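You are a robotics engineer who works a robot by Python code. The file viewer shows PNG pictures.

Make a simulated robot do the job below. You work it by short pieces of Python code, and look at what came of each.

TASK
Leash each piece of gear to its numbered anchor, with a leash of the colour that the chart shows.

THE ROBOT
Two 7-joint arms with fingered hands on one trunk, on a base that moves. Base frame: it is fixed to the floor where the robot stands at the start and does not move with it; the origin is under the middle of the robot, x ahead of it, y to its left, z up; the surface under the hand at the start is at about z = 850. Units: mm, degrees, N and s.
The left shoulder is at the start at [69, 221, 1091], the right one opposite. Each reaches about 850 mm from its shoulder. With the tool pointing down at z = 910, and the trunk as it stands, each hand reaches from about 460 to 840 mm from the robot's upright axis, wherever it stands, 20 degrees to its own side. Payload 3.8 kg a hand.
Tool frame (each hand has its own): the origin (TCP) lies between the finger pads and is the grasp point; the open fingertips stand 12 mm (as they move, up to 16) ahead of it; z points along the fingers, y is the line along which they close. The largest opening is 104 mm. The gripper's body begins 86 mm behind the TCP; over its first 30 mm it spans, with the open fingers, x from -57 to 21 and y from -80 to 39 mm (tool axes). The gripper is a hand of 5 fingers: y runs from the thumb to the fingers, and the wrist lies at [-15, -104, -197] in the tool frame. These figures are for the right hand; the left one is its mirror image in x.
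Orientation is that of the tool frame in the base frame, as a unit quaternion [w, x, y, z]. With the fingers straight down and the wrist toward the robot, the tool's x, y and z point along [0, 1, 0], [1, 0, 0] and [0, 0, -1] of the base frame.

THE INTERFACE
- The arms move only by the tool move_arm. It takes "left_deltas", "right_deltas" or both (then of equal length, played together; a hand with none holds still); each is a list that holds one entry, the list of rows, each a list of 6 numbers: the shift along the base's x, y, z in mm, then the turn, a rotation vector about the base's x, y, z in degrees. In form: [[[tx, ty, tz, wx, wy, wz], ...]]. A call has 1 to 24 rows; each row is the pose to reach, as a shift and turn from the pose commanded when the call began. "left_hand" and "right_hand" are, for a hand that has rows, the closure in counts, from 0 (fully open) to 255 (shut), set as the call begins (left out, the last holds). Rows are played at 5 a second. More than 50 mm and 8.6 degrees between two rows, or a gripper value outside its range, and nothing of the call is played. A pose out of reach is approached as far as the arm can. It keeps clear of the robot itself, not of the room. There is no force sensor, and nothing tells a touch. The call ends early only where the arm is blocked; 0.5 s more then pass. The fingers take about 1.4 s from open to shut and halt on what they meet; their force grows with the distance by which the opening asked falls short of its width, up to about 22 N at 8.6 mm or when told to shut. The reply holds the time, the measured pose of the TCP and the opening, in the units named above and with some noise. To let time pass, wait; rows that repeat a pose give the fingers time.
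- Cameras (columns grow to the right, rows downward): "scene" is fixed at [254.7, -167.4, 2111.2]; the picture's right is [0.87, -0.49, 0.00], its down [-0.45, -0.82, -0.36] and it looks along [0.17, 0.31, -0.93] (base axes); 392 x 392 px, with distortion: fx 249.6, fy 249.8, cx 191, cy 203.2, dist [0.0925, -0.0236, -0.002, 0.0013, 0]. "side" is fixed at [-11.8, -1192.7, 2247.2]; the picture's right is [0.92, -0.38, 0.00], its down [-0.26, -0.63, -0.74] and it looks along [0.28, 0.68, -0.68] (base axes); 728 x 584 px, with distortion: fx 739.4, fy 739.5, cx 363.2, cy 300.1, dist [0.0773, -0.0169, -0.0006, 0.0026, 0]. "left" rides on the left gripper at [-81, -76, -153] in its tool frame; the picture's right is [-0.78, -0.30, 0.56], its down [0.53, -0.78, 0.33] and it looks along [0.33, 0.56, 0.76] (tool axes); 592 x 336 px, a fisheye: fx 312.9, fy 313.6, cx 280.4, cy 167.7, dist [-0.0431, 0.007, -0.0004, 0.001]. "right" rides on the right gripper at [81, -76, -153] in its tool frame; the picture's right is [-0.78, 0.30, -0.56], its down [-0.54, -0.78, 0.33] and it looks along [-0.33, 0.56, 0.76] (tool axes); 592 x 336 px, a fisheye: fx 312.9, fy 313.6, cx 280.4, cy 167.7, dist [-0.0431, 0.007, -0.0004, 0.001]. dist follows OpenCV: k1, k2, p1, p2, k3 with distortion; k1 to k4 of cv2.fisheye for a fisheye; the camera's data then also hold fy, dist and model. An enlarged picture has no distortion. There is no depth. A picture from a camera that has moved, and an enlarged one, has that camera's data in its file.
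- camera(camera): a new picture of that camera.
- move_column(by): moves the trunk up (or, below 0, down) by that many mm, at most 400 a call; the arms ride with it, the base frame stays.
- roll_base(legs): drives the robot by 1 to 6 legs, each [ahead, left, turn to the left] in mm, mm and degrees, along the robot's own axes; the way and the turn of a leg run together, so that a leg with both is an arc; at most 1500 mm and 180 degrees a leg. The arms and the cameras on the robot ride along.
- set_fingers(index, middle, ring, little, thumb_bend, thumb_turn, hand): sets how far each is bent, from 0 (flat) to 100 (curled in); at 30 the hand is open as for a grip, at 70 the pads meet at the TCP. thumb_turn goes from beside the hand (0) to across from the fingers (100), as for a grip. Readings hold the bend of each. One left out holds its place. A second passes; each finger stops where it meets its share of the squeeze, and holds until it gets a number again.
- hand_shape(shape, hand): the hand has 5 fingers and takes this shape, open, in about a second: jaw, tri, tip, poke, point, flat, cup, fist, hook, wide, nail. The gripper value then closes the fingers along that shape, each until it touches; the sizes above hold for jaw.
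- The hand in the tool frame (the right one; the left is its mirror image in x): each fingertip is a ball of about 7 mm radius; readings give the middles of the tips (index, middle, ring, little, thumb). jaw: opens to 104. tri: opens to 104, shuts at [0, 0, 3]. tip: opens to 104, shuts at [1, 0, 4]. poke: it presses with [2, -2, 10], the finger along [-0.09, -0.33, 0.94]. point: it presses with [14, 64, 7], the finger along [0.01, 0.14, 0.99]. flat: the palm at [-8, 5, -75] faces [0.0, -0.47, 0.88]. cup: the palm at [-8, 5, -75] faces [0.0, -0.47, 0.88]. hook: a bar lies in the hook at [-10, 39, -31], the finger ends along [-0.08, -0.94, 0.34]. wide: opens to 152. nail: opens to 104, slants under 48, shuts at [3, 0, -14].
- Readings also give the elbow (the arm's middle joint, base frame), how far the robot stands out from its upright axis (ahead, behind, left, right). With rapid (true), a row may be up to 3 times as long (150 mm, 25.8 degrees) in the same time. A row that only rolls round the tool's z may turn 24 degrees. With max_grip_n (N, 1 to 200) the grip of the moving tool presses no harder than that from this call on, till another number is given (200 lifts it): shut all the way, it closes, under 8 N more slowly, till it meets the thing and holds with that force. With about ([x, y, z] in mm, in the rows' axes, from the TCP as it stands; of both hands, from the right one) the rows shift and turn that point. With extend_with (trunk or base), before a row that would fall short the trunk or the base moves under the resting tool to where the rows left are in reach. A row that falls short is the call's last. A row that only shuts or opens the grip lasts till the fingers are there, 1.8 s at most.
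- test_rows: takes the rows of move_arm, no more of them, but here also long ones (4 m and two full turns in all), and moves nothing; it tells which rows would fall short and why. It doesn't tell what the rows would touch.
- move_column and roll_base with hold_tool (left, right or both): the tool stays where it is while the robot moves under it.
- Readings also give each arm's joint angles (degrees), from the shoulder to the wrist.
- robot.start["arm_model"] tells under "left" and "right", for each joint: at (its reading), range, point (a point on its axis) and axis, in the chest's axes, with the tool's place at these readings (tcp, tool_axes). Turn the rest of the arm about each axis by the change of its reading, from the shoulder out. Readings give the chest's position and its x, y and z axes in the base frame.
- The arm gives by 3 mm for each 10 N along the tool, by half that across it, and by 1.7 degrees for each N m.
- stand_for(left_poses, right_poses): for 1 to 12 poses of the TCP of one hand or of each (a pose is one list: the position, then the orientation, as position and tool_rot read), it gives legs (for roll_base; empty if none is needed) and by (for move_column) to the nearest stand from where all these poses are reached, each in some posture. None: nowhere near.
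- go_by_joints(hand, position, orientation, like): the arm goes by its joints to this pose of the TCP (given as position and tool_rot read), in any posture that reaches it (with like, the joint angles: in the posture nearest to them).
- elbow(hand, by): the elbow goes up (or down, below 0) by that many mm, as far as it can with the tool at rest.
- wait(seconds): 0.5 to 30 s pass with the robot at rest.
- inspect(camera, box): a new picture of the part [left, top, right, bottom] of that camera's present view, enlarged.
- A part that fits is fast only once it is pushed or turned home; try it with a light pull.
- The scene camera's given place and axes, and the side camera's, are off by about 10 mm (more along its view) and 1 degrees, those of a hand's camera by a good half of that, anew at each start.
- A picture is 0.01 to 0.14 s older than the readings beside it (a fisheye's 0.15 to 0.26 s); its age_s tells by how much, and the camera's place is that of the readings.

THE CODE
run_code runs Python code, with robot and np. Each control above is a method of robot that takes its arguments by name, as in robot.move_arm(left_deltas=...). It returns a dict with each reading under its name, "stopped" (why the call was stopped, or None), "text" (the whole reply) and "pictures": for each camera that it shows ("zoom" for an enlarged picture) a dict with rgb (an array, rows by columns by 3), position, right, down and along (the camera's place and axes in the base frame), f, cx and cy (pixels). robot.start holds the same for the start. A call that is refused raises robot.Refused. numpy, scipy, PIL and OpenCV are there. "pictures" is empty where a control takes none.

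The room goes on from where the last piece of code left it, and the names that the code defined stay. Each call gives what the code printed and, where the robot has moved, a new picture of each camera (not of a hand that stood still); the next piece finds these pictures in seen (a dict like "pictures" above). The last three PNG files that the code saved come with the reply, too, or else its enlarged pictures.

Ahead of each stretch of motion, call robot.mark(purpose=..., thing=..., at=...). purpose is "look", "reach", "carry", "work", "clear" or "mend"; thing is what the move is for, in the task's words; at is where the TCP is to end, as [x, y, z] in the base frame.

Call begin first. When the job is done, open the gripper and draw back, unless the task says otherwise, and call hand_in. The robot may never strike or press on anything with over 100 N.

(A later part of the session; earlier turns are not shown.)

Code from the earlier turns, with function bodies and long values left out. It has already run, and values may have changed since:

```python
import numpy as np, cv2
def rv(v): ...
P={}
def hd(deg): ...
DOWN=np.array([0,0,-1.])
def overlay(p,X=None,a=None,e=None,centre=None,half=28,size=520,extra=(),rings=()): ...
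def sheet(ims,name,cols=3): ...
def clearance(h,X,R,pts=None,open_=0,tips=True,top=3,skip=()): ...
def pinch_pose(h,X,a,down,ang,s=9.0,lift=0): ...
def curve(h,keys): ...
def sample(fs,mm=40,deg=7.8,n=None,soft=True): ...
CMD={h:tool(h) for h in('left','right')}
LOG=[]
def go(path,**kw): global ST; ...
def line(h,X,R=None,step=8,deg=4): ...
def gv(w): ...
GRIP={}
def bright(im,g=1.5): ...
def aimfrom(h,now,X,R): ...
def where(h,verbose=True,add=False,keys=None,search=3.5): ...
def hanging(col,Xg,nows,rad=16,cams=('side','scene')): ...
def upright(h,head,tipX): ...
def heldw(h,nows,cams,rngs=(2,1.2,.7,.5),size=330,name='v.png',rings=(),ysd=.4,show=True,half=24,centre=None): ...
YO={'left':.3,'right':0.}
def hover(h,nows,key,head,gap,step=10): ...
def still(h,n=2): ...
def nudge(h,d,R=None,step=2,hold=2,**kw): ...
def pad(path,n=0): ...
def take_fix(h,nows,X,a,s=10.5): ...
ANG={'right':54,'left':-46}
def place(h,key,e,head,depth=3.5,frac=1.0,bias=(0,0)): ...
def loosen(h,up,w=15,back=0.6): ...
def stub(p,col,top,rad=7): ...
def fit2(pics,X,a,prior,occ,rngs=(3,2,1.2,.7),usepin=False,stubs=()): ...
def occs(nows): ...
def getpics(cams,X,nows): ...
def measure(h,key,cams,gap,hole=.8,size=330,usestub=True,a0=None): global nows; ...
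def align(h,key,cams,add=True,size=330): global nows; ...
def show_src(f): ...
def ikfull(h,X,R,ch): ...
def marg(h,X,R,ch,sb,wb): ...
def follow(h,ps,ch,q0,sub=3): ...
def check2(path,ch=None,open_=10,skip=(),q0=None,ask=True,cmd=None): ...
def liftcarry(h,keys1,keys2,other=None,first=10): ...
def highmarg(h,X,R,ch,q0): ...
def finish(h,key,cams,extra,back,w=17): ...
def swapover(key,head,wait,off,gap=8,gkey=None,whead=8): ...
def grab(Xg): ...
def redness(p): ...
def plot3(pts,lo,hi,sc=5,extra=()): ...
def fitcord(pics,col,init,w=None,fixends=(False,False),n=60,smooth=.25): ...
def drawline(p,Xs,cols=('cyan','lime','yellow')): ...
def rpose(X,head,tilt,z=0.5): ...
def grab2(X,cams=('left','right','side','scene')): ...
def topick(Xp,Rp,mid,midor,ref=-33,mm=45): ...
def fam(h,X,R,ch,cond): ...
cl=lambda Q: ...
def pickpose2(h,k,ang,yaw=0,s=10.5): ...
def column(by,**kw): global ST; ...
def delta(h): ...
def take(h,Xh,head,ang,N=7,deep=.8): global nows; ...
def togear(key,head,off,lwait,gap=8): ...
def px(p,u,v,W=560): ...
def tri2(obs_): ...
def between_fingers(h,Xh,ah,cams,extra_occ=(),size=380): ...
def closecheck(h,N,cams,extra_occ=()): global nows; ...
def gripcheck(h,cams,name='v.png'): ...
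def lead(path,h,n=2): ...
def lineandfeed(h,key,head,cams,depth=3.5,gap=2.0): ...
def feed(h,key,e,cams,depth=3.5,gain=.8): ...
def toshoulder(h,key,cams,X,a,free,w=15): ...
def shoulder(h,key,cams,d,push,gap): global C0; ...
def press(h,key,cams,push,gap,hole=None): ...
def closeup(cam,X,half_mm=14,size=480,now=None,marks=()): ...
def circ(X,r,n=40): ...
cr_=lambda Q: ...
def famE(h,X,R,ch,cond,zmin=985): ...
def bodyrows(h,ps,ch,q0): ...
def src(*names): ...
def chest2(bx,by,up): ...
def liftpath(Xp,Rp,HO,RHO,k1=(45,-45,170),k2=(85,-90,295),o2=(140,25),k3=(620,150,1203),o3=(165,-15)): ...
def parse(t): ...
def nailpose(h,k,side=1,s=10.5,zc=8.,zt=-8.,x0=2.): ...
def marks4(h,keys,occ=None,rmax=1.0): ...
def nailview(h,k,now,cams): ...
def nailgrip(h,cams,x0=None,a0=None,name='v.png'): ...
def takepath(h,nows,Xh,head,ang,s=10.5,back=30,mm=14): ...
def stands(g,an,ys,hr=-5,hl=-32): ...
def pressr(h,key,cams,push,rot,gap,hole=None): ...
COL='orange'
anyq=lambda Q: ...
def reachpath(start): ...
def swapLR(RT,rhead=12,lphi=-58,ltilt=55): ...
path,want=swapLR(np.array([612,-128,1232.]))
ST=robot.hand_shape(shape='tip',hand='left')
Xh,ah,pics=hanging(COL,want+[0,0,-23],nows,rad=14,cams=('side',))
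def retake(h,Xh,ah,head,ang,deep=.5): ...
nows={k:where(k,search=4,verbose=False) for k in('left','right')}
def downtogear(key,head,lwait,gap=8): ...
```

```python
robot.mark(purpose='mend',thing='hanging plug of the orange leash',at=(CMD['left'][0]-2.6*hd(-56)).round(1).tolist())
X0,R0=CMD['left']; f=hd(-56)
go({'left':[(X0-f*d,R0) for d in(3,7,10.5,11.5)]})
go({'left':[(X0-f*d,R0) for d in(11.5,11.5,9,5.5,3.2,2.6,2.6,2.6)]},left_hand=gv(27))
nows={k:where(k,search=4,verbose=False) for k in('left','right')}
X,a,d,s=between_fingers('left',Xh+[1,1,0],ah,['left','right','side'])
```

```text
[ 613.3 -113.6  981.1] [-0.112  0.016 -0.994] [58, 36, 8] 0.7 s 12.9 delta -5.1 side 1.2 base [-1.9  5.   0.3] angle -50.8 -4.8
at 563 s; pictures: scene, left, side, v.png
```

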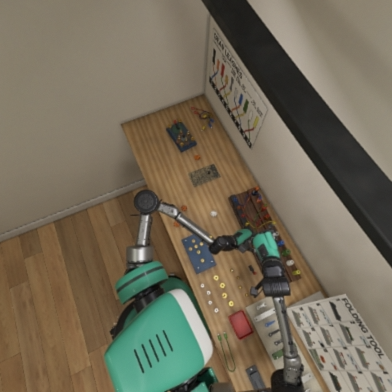

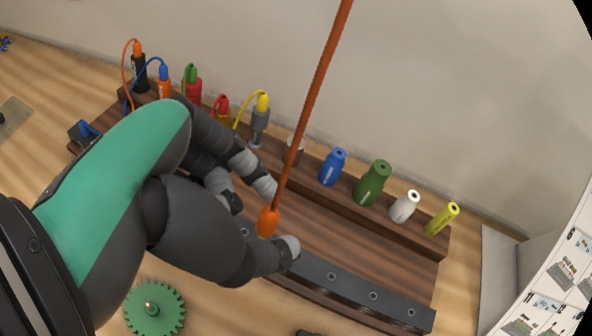

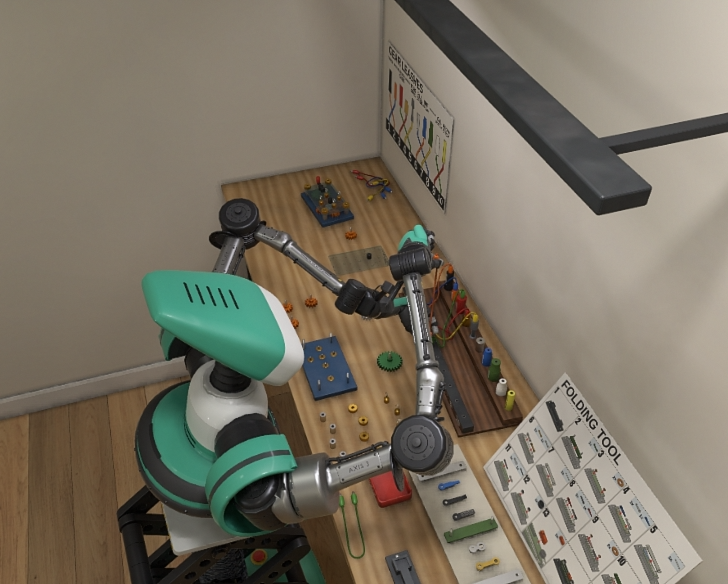

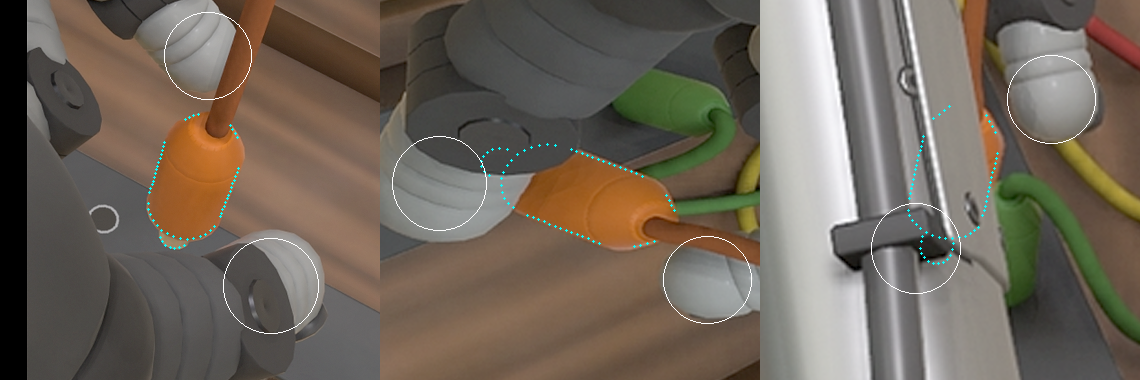

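```python
nudge('left',-hd(-56)*4.6+[0,0,-1.8],hold=3,step=2.5)
nows={k:where(k,search=4,verbose=False) for k in('left','right')}
X,a,d,s=between_fingers('left',X,ah,['left','right','side'])
```

```text
[ 615.3 -116.2  981. ] [-0.113  0.011 -0.994] [60, 47, 6] 0.7 s 10.4 delta 1.8 side 1.7 base [ 2.4 -0.5 -0.3] angle -50.6 -5.0
at 564 s; pictures: scene, left, side, v.png
```

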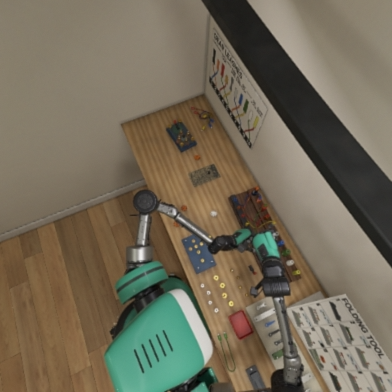

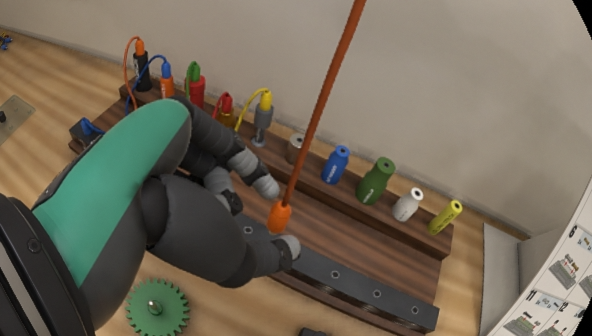

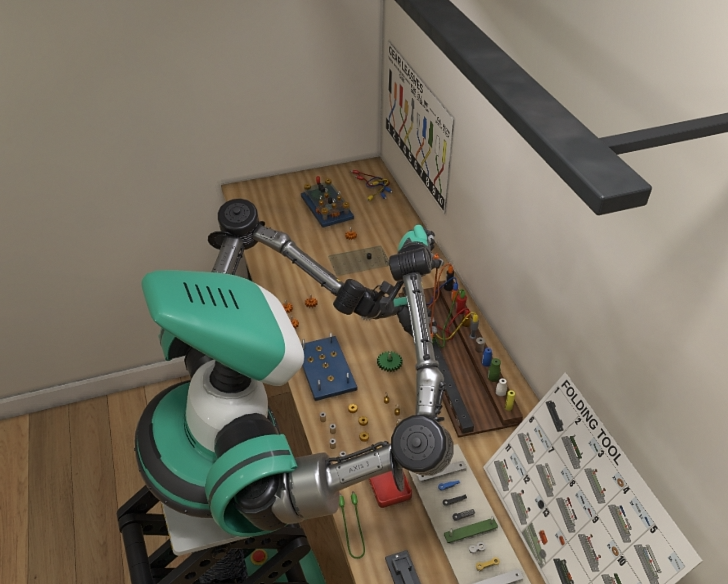

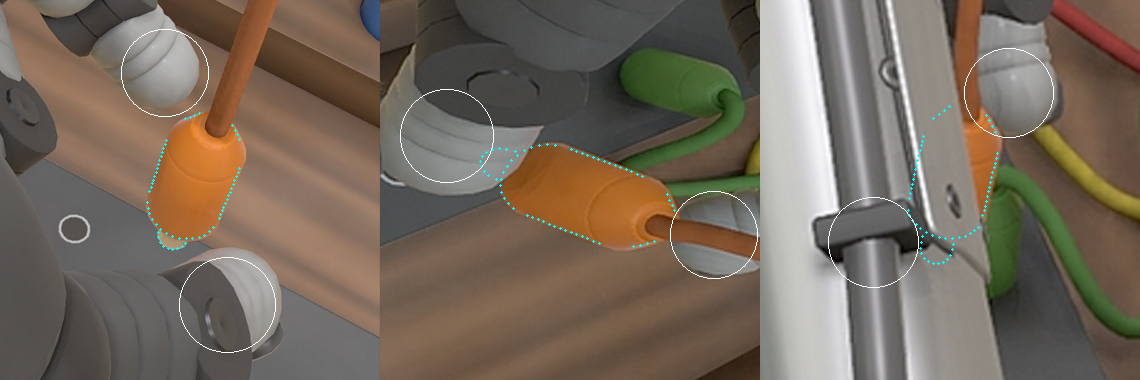

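```python
def settle(h,X,a,cams,ts=(2.0,.5)):
    global ST
    out=[]
    for t in ts:
        ST=robot.wait(seconds=t); LOG.append(ST['text']); X,a,d,s=between_fingers(h,X,a,cams); out.append(X)
    return X,a,d,s,out
X,a,d,s,out=settle('left',X,a,['left','right','side'])
```

```text
[ 616.5 -117.5  981. ] [-0.1    0.014 -0.995] [60, 52, 22] 0.7 s 10.3 delta 3.5 side 1.8 base [ 3.4 -1.8 -0.4] angle -50.3 -4.3
[ 616.6 -117.7  981. ] [-0.097  0.011 -0.995] [60, 52, 21] 0.69 s 10.3 delta 3.7 side 1.8 base [ 3.5 -1.9 -0.4] angle -50.1 -4.3
at 567 s; pictures: scene, side, v.png
```

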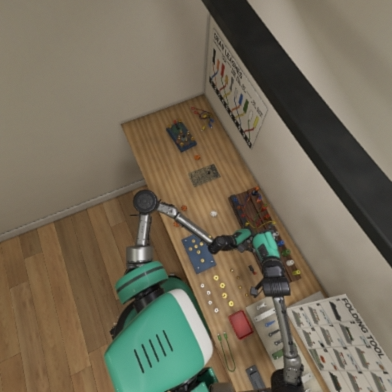

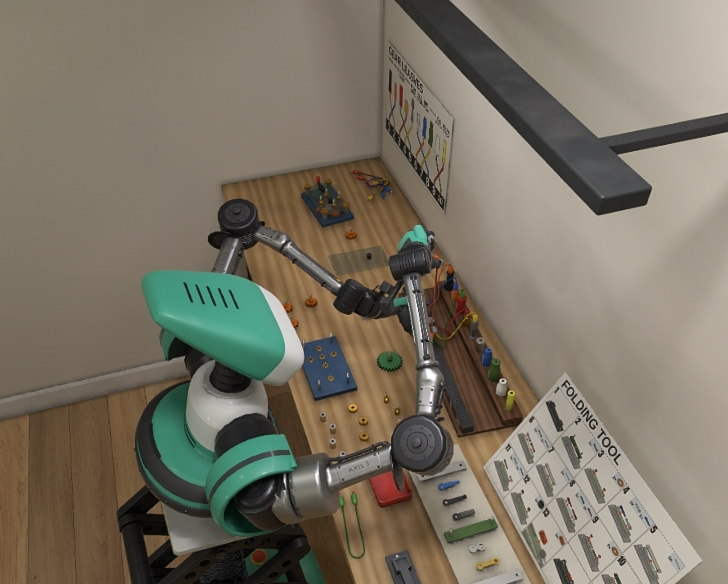

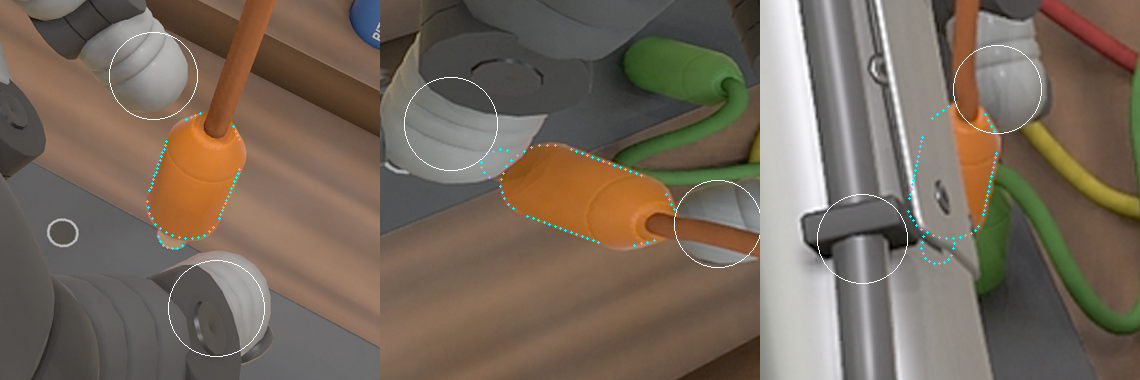

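```python
nudge('left',hd(-56)*3.1+hd(34)*.4,hold=2,step=2)
nows={k:where(k,search=4,verbose=False) for k in('left','right')}
X,a,d,s=between_fingers('left',X,a,['left','right','side'])
dl=d@hd(-56)
if -1<dl<1.6: closecheck('left',6,['left','right','side'])
```

```text
[ 616.7 -117.9  981.2] [-0.089  0.012 -0.996] [58, 45, 22] 0.65 s 10.5 delta 1.8 side 1.1 base [ 1.9 -0.8 -0.2] angle -49.8 -3.8
at 568 s; pictures: scene, side, v.png
```

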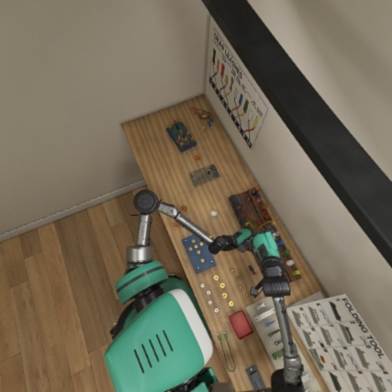

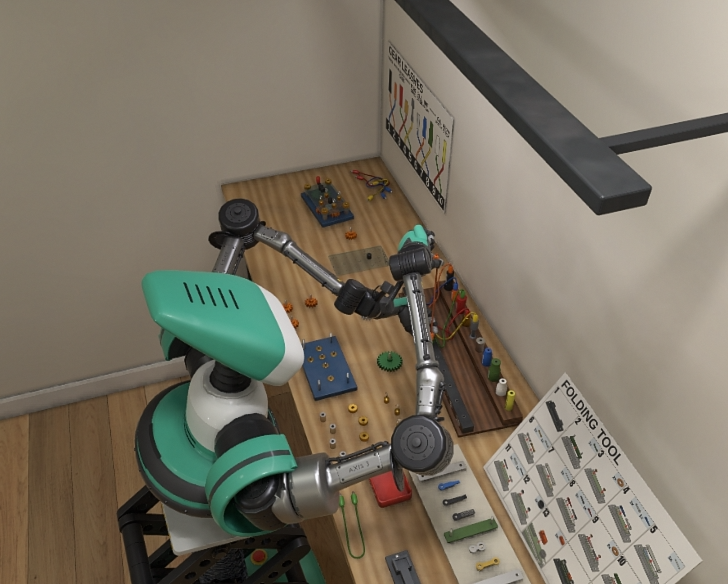

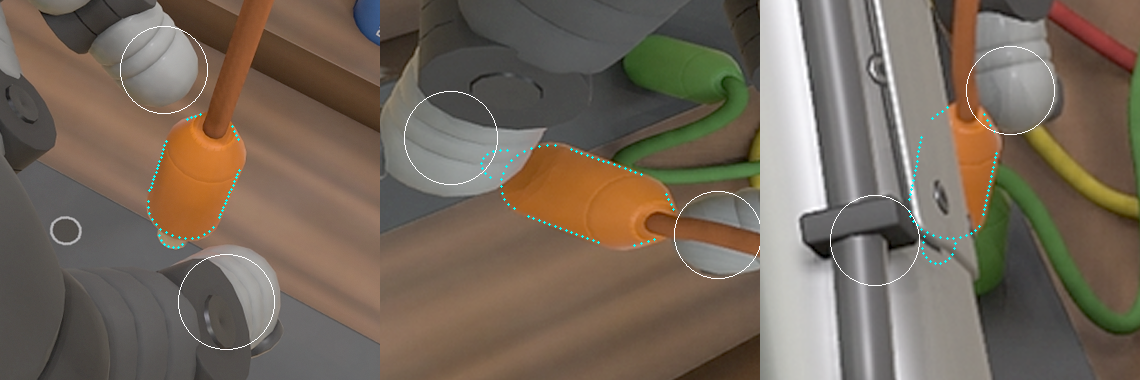

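```python
go({'left':[(CMD['left'][0]+hd(-56)*1.2,CMD['left'][1])]*2})
closecheck('left',6,['left','right','side'])
```

```text
left tips [[-1.0, 11.7, 4.2], [-0.4, -11.5, 2.9]] apart 23.2 w 8.4
left plug: face [8.89 1.37 9.52] s 11.1 axis at [0.4 1.6 2.3] angle -49.9 skew -1.5 | n [28, 24, 25] rms 0.67 sd [0.12 0.06 0.1 ] bias [ 0.13 -0.01 -0.05]
delta -0.9
at 570 s; pictures: scene, left, side, v.png
```

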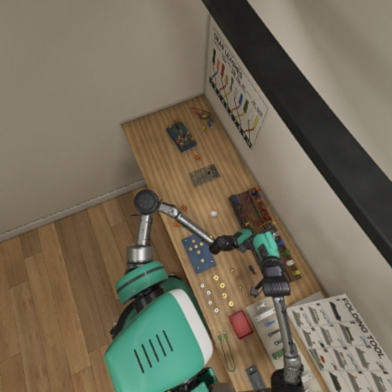

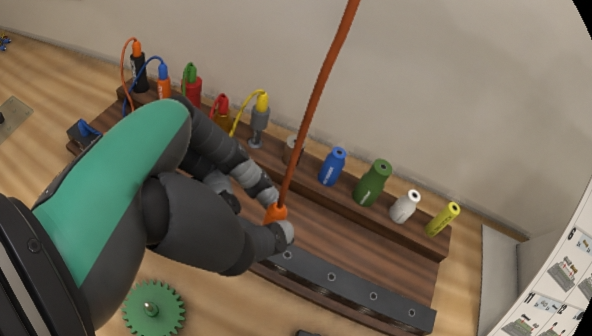

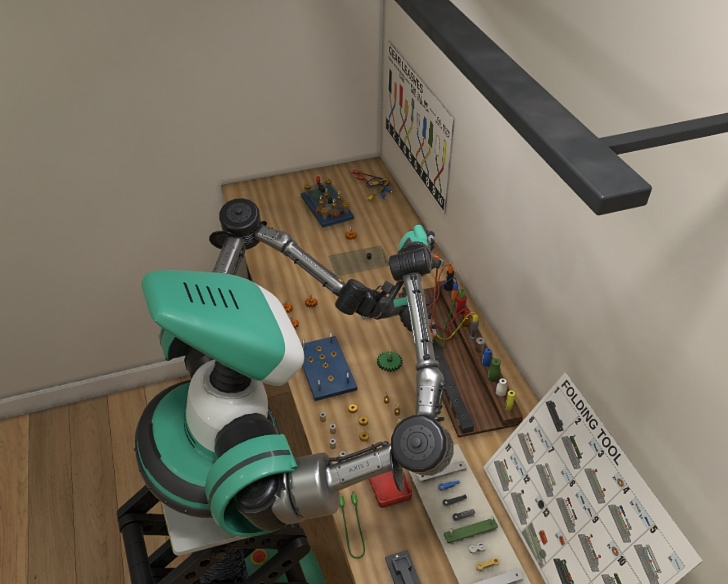

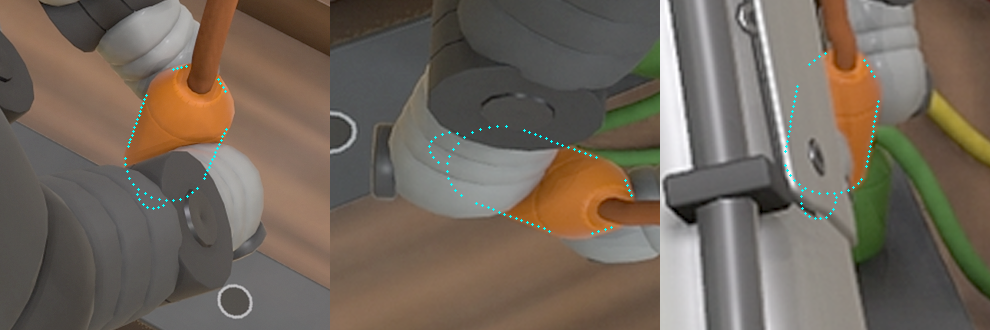

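```python
ANG['left']=-49.9
gripcheck('right',['right','side'])
for head in(-5,-12,-20):
    X,R=upright('right',head,P['G7']+[0,0,-3]); R2=rv(hd(head)*7)@R
    print(head,clearance('right',X,R,open_=6,skip=('G7',),top=2),clearance('right',X+[0,0,3],R2,open_=10,skip=('G7',),top=3))
```

```text
right tips [[1.2, 10.9, 3.4], [0.1, -10.4, 3.4]] apart 21.3 w 8.5
right plug: face [10.08  0.81  8.13] s 10.4 axis at [1.7 1.3 2. ] angle 53.8 skew -2.6 | n [64, 14] rms 0.8 sd [0.14 0.11 0.05] bias [ 0.01 -0.04]
delta -2.0
-5 [(9.1, 'G8', 'thumbd'), (30.8, 'G6', 'indextip')] [(7.8, 'G8', 'thumbd'), (34.5, 'G6', 'indextip'), (53.1, 'G9', 'thumbIP')]
-12 [(10.2, 'G8', 'thumbd'), (31.1, 'G6', 'indextip')] [(8.9, 'G8', 'thumbd'), (34.7, 'G6', 'indextip'), (49.4, 'pG5', 'indexPIP')]
-20 [(12.1, 'G8', 'thumbd'), (31.3, 'G6', 'indexDIP')] [(10.9, 'G8', 'thumbd'), (35.1, 'G6', 'indextip'), (44.1, 'pG5', 'indexPIP')]
at 570 s; pictures: v.png
```

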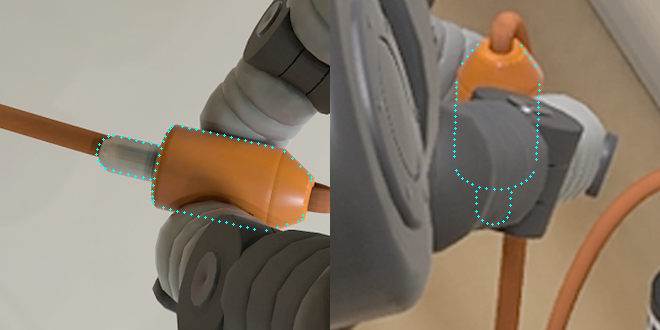

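```python
key='G7'; cams=['right','side']; HEAD=-10
path=downtogear(key,HEAD,P[key]+[-56,148,125])
robot.mark(purpose='carry',thing='orange leash plug to the bit holder',at=(P[key]+[0,0,28]).round(1).tolist())
go(path); e=align('right',key,cams,size=420)
```

```text
right 16 rows; margin 41 at 14 err 0.0 step 9 end q [98, 18, -90, 79, 42, -38, -12] elbow [405.0, -510.0, 1086.0] clear ((18.8, 'G8', 'thumbIP'), 13) body 148
left 16 rows; margin 17 at 0 err 0.0 step 3 end q [-42, 121, 60, 108, 60, -51, 122] elbow [265.0, 232.0, 1190.0] clear ((92.6, 'pA5', 'litPIP'), 0) body 201
between arms ((60.7, 'cam', 'indexMCP'), 1)
robot: every row is in reach
[236, 228, 220, 212, 200, 188, 179, 174, 173, 172, 169, 170, 182, 189, 189, 189]
right located: off command [-1.7  2.7  1.8] [-0.51  0.4  -0.58] | camera place moved by [-0.99  0.14 -1.39 -0.05  0.08  0.04] | marks 4 [0.02 0.01 0.04 0.03]
right plug s 10.9 axis at [1.2 1.3 1.8] angle 53.0 skew -2.0 [62, 16] 0.64 [0.24, 0.04] | tip-socket [0.94 0.16 7.74] [ 0.008 -0.001]
at 574 s; pictures: scene, right, left, side, v.png
```

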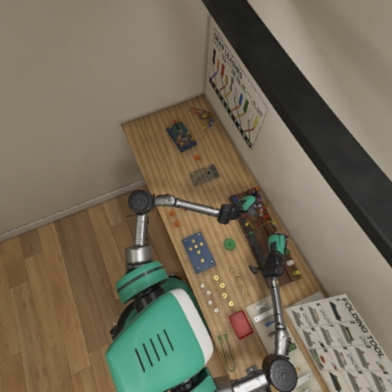

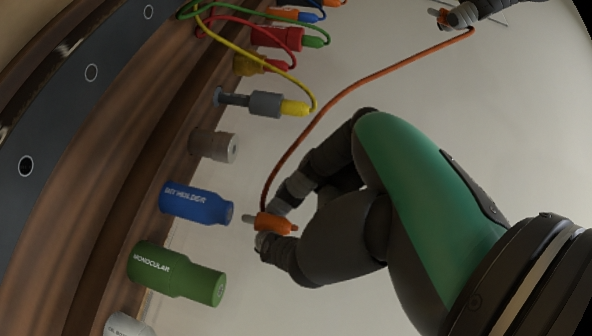

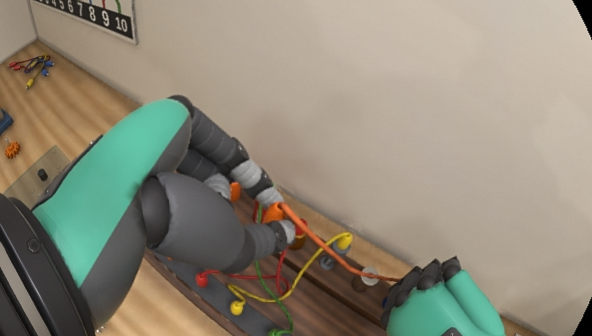

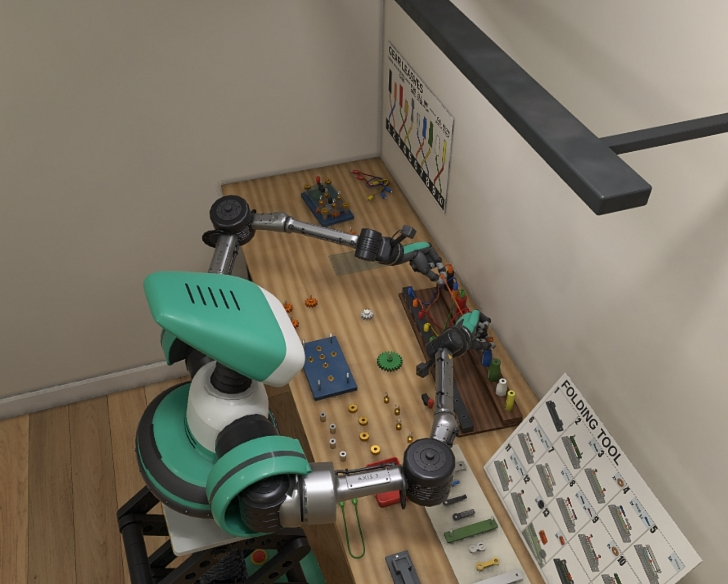

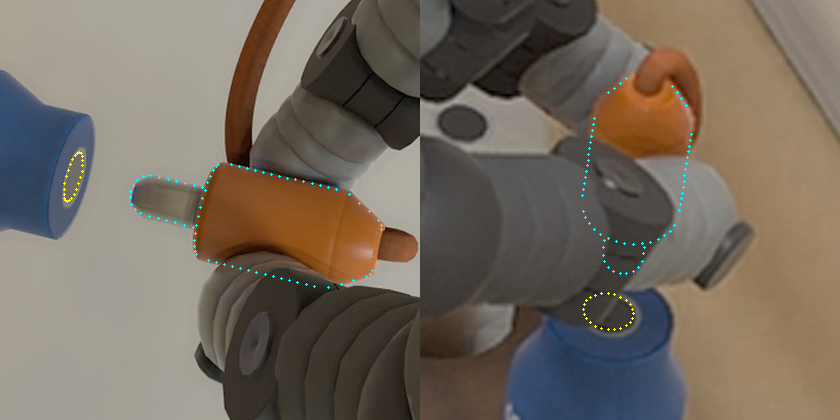

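```python
hover('right',nows,key,HEAD,2.4); e=align('right',key,cams,size=420)
```

```text
right located: off command [-2.7  2.5  2.3] [-0.32  0.36 -0.73] | camera place moved by [-0.5  -0.18 -0.75 -0.01 -0.05  0.06] | marks 5 [0.01 0.04 0.02 0.04 0.04]
right plug s 11.0 axis at [0.8 1.6 2.3] angle 53.1 skew -1.8 [64, 14] 0.64 [-0.46, 0.04] | tip-socket [-0.34  0.11  2.76] [-0.     0.006]
at 575 s; pictures: scene, right, side, v.png
```

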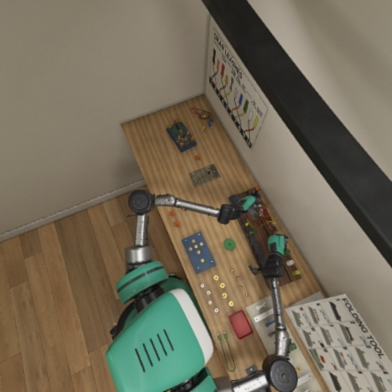

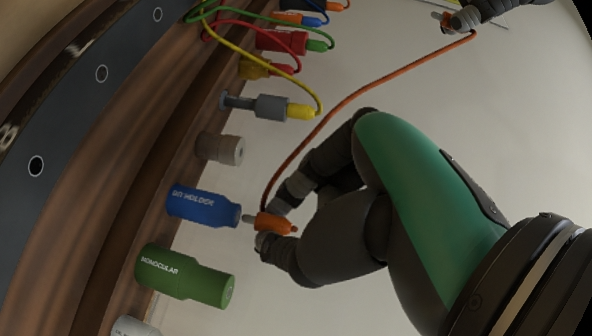

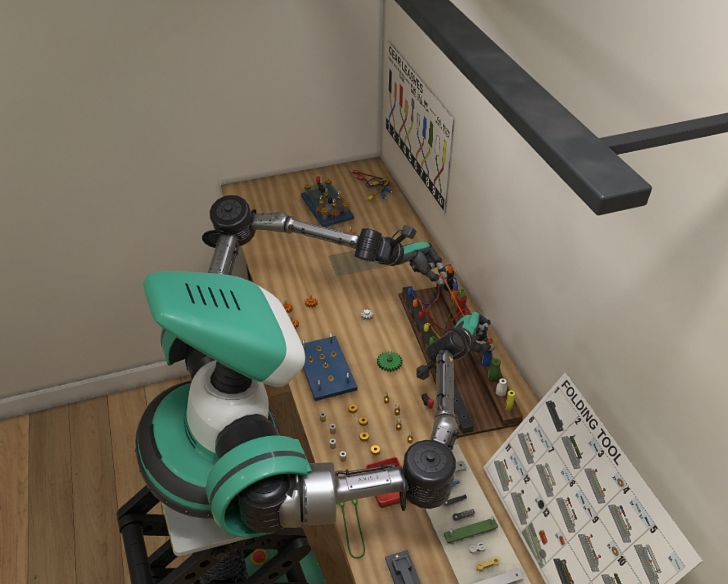

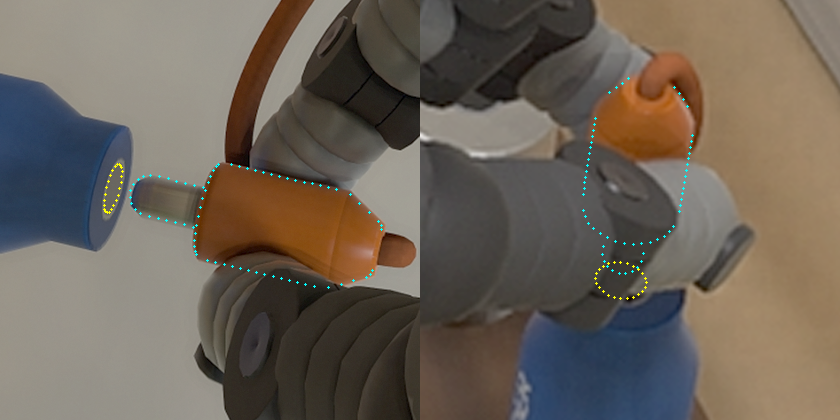

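```python
X,a=feed('right',key,e,cams,depth=3.9,gain=.6)
```

```text
G7 face-socket [-0.3 -0.2  8. ] axis [ 0.031 -0.012] | pinch-socket [ 0.4 -1.  18. ] s 9.9 axis-pinch [-1.   0.9 -0. ] | hand off [-3.3  2.5  3.1] [43, 16] stubs 0 0.66 [-0.53, 0.04]
at 576 s; pictures: scene, right, side, v.png
```

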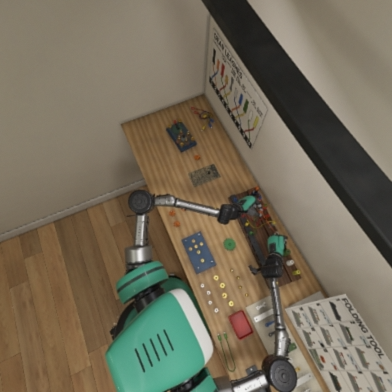

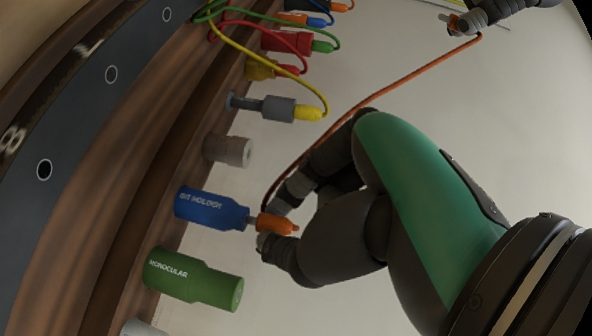

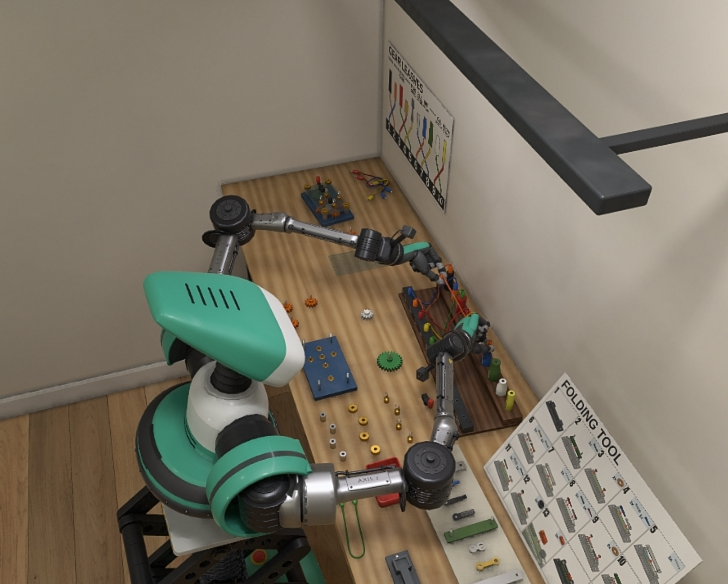

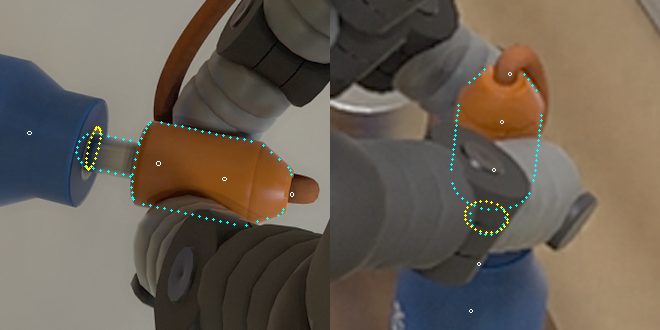

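```python
def toshoulder2(h,key,cams,X,free,rot=(0,0,0),s=21.6,w=15,dxy=(.5,0)):
    off=nows[h][0]-CMD[h][0]; tgt=P[key]+[*dxy,(X[2]-P[key][2])+s]; up=tgt-measure.m-(np.array(free)-off); up[2]-=.8; print('up',up.round(1))
    c0=CMD[h]; go({h:[(c0[0]+[0,0,.8],c0[1])]},**{h+'_hand':255},max_grip_n=2.5)
    X0,R0=CMD[h]; R=rv(rot)@R0; X1=X0+up+(R0-R)@[0,YO[h]*.6,3.3]
    go({h:[CMD[h]]*2+line(h,X1,R,step=5,deg=2.5)+[(X1,R)]*2},**{h+'_hand':gv(w)},max_grip_n=6)
    return measure(h,key,cams,X[2]-P[key][2],size=420)
X,a=toshoulder2('right',key,cams,X,(-2.4,2.2,1.8),rot=hd(HEAD)*6,dxy=(.3,-.4))
```

```text
up [-1.   1.  12.2]
G7 face-socket [0.5 0.5 7.5] axis [ 0.017 -0.045] | pinch-socket [-0.9 -1.4 29.8] s 22.2 axis-pinch [ 1.   3.  -0.1] | hand off [-3.6  1.2  2. ] [55, 13] stubs 1 0.57 [-0.41, 0.04]
at 579 s; pictures: scene, right, side, v.png
```

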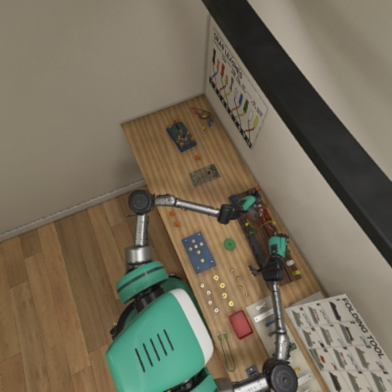

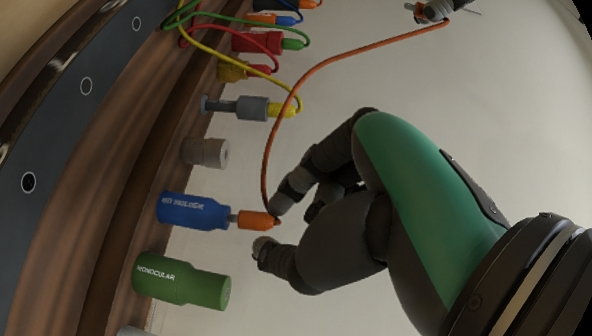

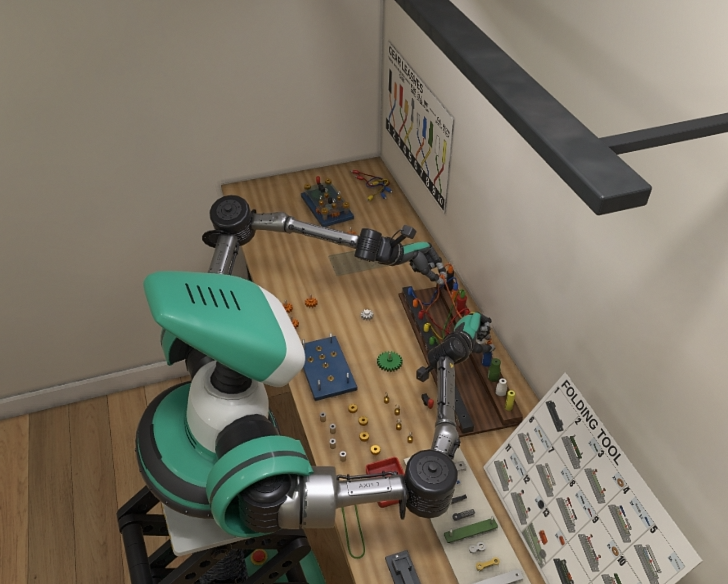

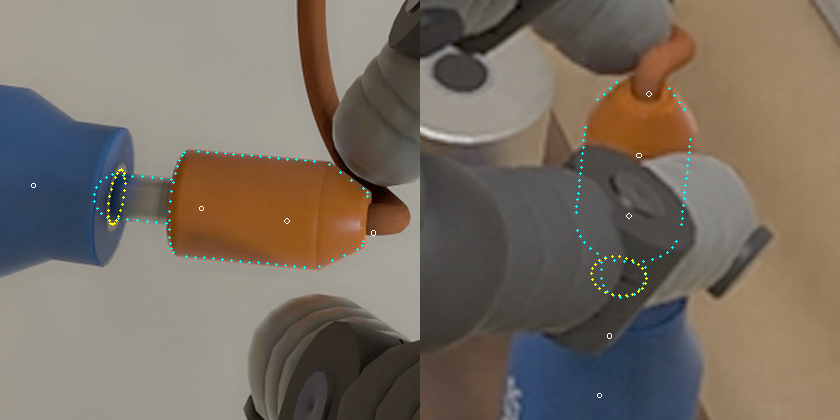

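```python
nudge('right',np.array([.9,.8,-.5]),hold=1)
go({'right':still('right',1)},right_hand=255,max_grip_n=10); print(ST['right_fingertips'][::4]); C0=CMD['right'][0].copy()
X,a=pressr('right',key,cams,(.5,-.8,-3),(0,0,0),7)
```

```text
[[1.7, 6.9, 3.8], [-0.9, -9.6, 1.9]]
G7 face-socket [ 2.9 -0.1  5.9] axis [-0.031 -0.01 ] | pinch-socket [-0.2  0.  29.1] s 23.2 axis-pinch [ 3.7  0.1 -0.1] | hand off [-4.3  2.7  4.8] [43, 6] stubs 0 0.52 [-1.13, 0.07]
[[1.7, 6.9, 3.8], [-2.4, -9.9, 3.1]] 2.1 [ 0.5 -0.8 -3. ]
at 582 s; pictures: scene, right, side, v.png
```

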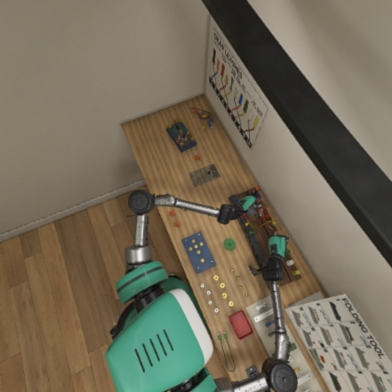

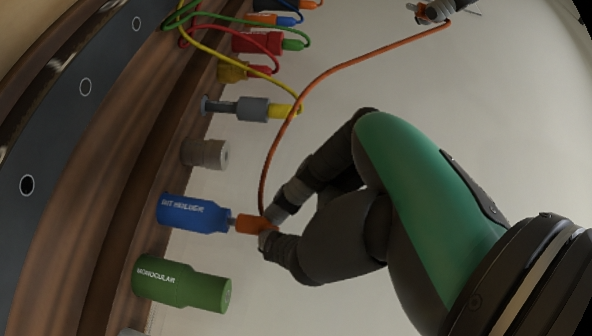

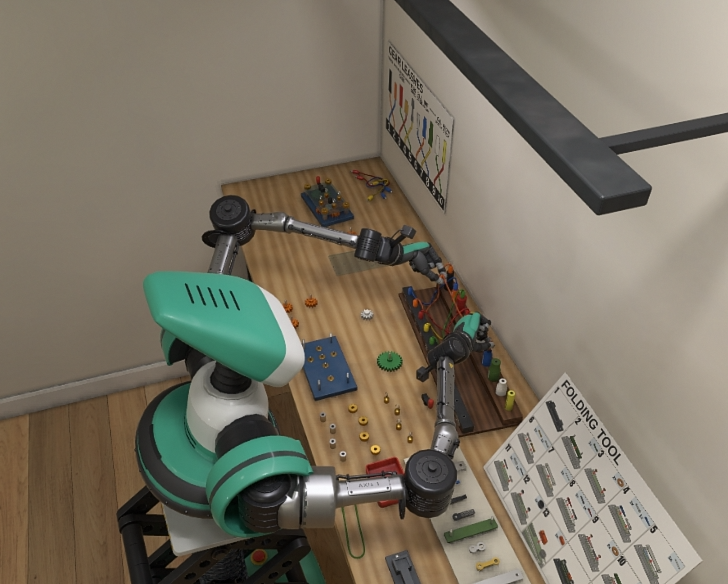

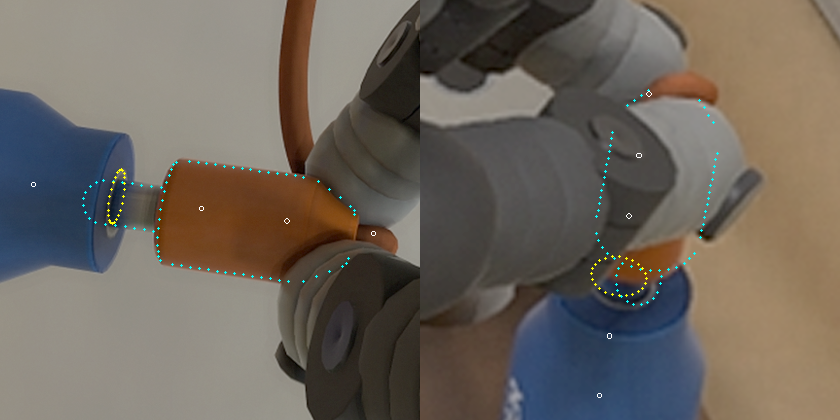

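```python
X,a=pressr('right',key,cams,(1.0,-1.1,-6),(0,0,0),3.5)
```

```text
G7 face-socket [ 3.8 -1.   3.8] axis [-0.051 -0.002] | pinch-socket [ 0.5 -1.4 26.4] s 22.4 axis-pinch [ 4.5  0.4 -0.2] | hand off [-4.6  2.3  8. ] [41, 4] stubs 0 0.49 [-1.07, 0.07]
[[1.4, 8.2, 4.4], [-1.9, -9.0, 2.0]] 2.1 [ 1.5 -1.9 -9. ]
at 583 s; pictures: scene, side, v.png
```

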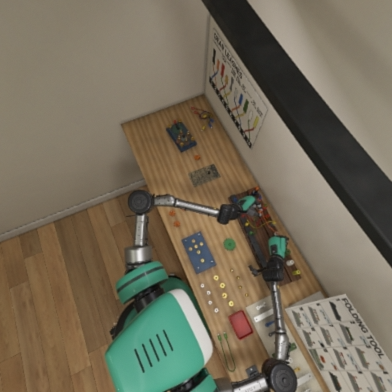

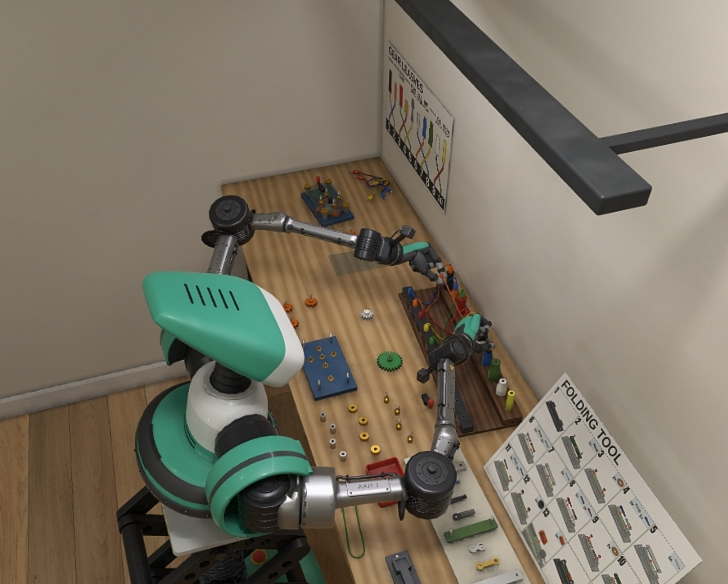

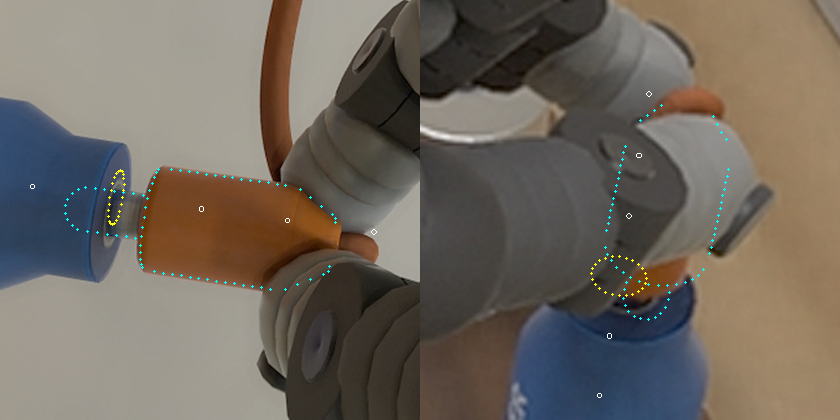

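```python
X,a=pressr('right',key,cams,(.4,-.2,-5),(0,0,0),1.5)
def gapview(h,key):
    ims=[closeup(h,P[key]+[0,0,2],half_mm=16,size=560,now=nows[h],marks=[(circ(P[key],6),'yellow')]),closeup('side',P[key]+[0,0,2],half_mm=18,size=560,marks=[(circ(P[key],6),'yellow')])]; sheet(ims,'a.png',2)
gapview('right',key)
```

```text
G7 face-socket [ 2.5 -0.6  0.1] axis [0.017 0.013] | pinch-socket [ 0.9 -0.7 22.1] s 22.0 axis-pinch [ 1.2 -0.2  0. ] | hand off [-4.7  3.2  8.8] [41, 3] stubs 0 0.31 [0.17, 0.02]
[[1.4, 8.2, 4.4], [-1.9, -9.0, 2.0]] 2.1 [  1.9  -2.1 -14. ]
at 584 s; pictures: scene, right, side, v.png, a.png
```

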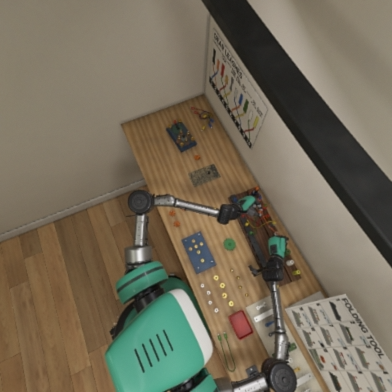

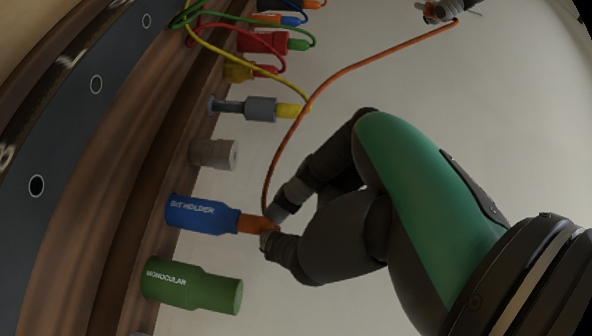

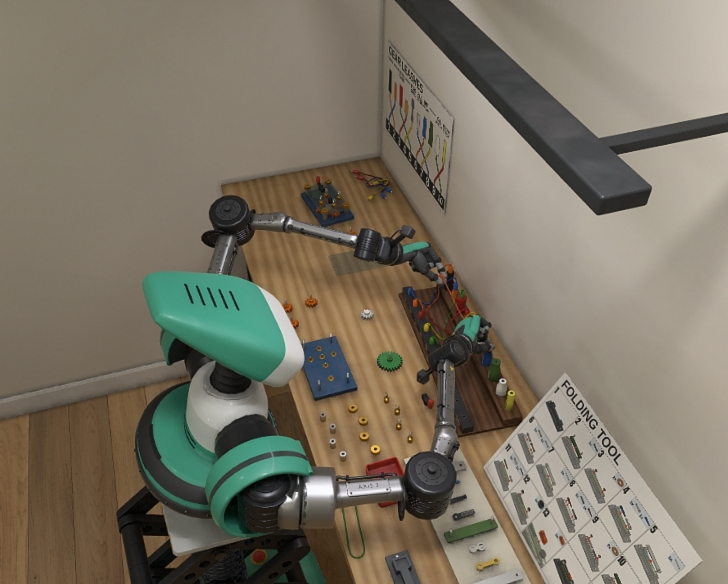

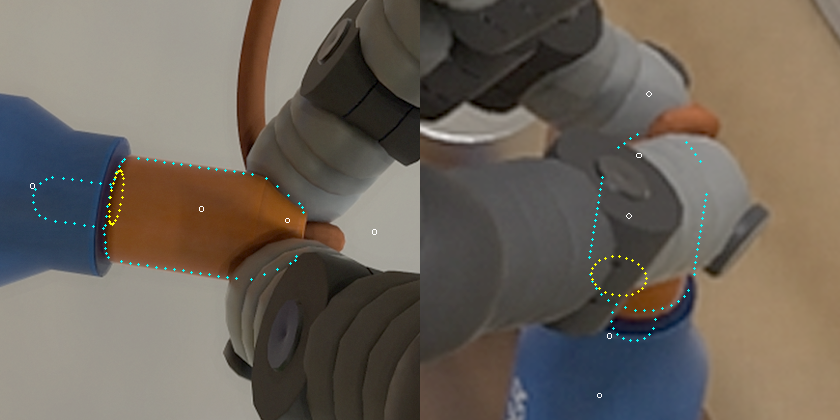

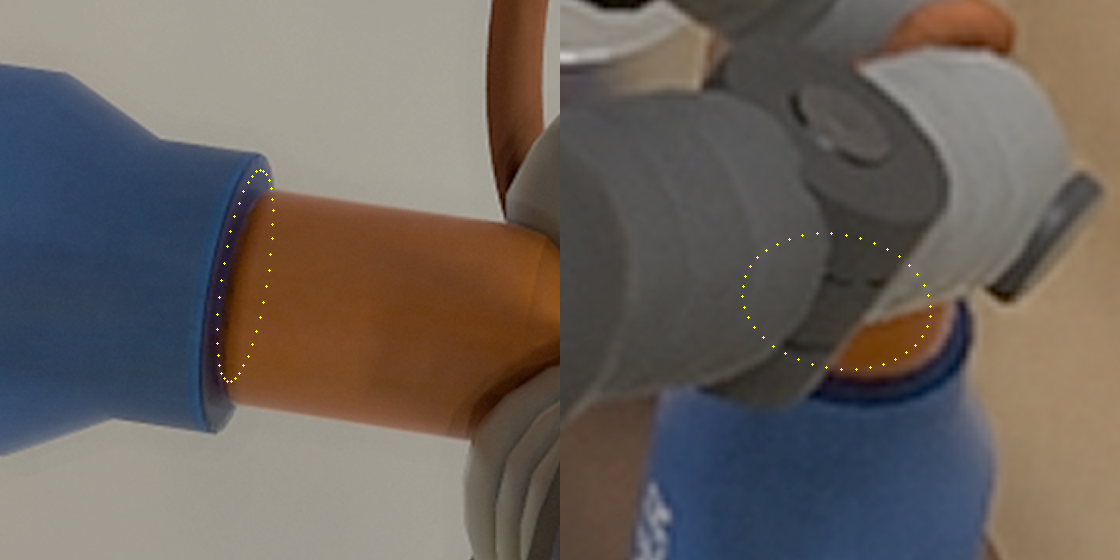

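```python
X,a=finish('right',key,cams,1.8,np.array([-2.2,1.2,8.]),w=18); gapview('right',key)
nl=where('left',search=6); offl=nl[0]-CMD['left'][0]
heldw('left',{'left':nl},['left','side'],rngs=(3,2,1.2,.7),name='v1.png'); print(delta('left'))
path=swapover('A6',-34,P['A6']*[1,1,0]+[-92,-190,1000],np.array([-3.6,6.5,1.8]),gkey=key)
```

```text
G7 face-socket [ 0.5 -0.3  0.5] axis [0.009 0.001] | pinch-socket [ 0.1 -1.5 24. ] s 23.4 axis-pinch [0.1 1.2 0. ] | hand off [-3.2  1.2  2.7] [55, 11] stubs 1 0.49 [-0.52, 0.03]
left located: off command [-3.1  5.7  3.1] [-0.19  0.46 -0.75] | camera place moved by [ 0.88 -0.57  0.22 -0.05 -0.02  0.01] | marks 0 []
left plug: face [8.34 1.88 9.59] s 11.1 axis at [-0.2  2.1  2.5] angle -50.2 skew -1.0 | n [23, 15] rms 0.8 sd [0.34 0.09 0.19] bias [0.01 0.02]
-0.5
right 17 rows; margin 13 at 9 err 0.0 step 15 end q [108, 64, -90, 131, 70, -34, -37] elbow [274.0, -696.0, 1112.0] clear ((23.4, 'G8', 'thumbIP'), 0) body 178
left 17 rows; margin 3 at 14 err 0.0 step 8 end q [-61, 135, 58, 120, 27, -72, 169] elbow [341.0, 183.0, 1148.0] clear ((10.7, 'pA5', 'ringPIP'), 14) body 209
between arms ((94.4, 'thumbIP', 'MCPs'), 1)
robot: every row is in reach
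at 587 s; pictures: scene, right, side, v.png, a.png, v1.png
```

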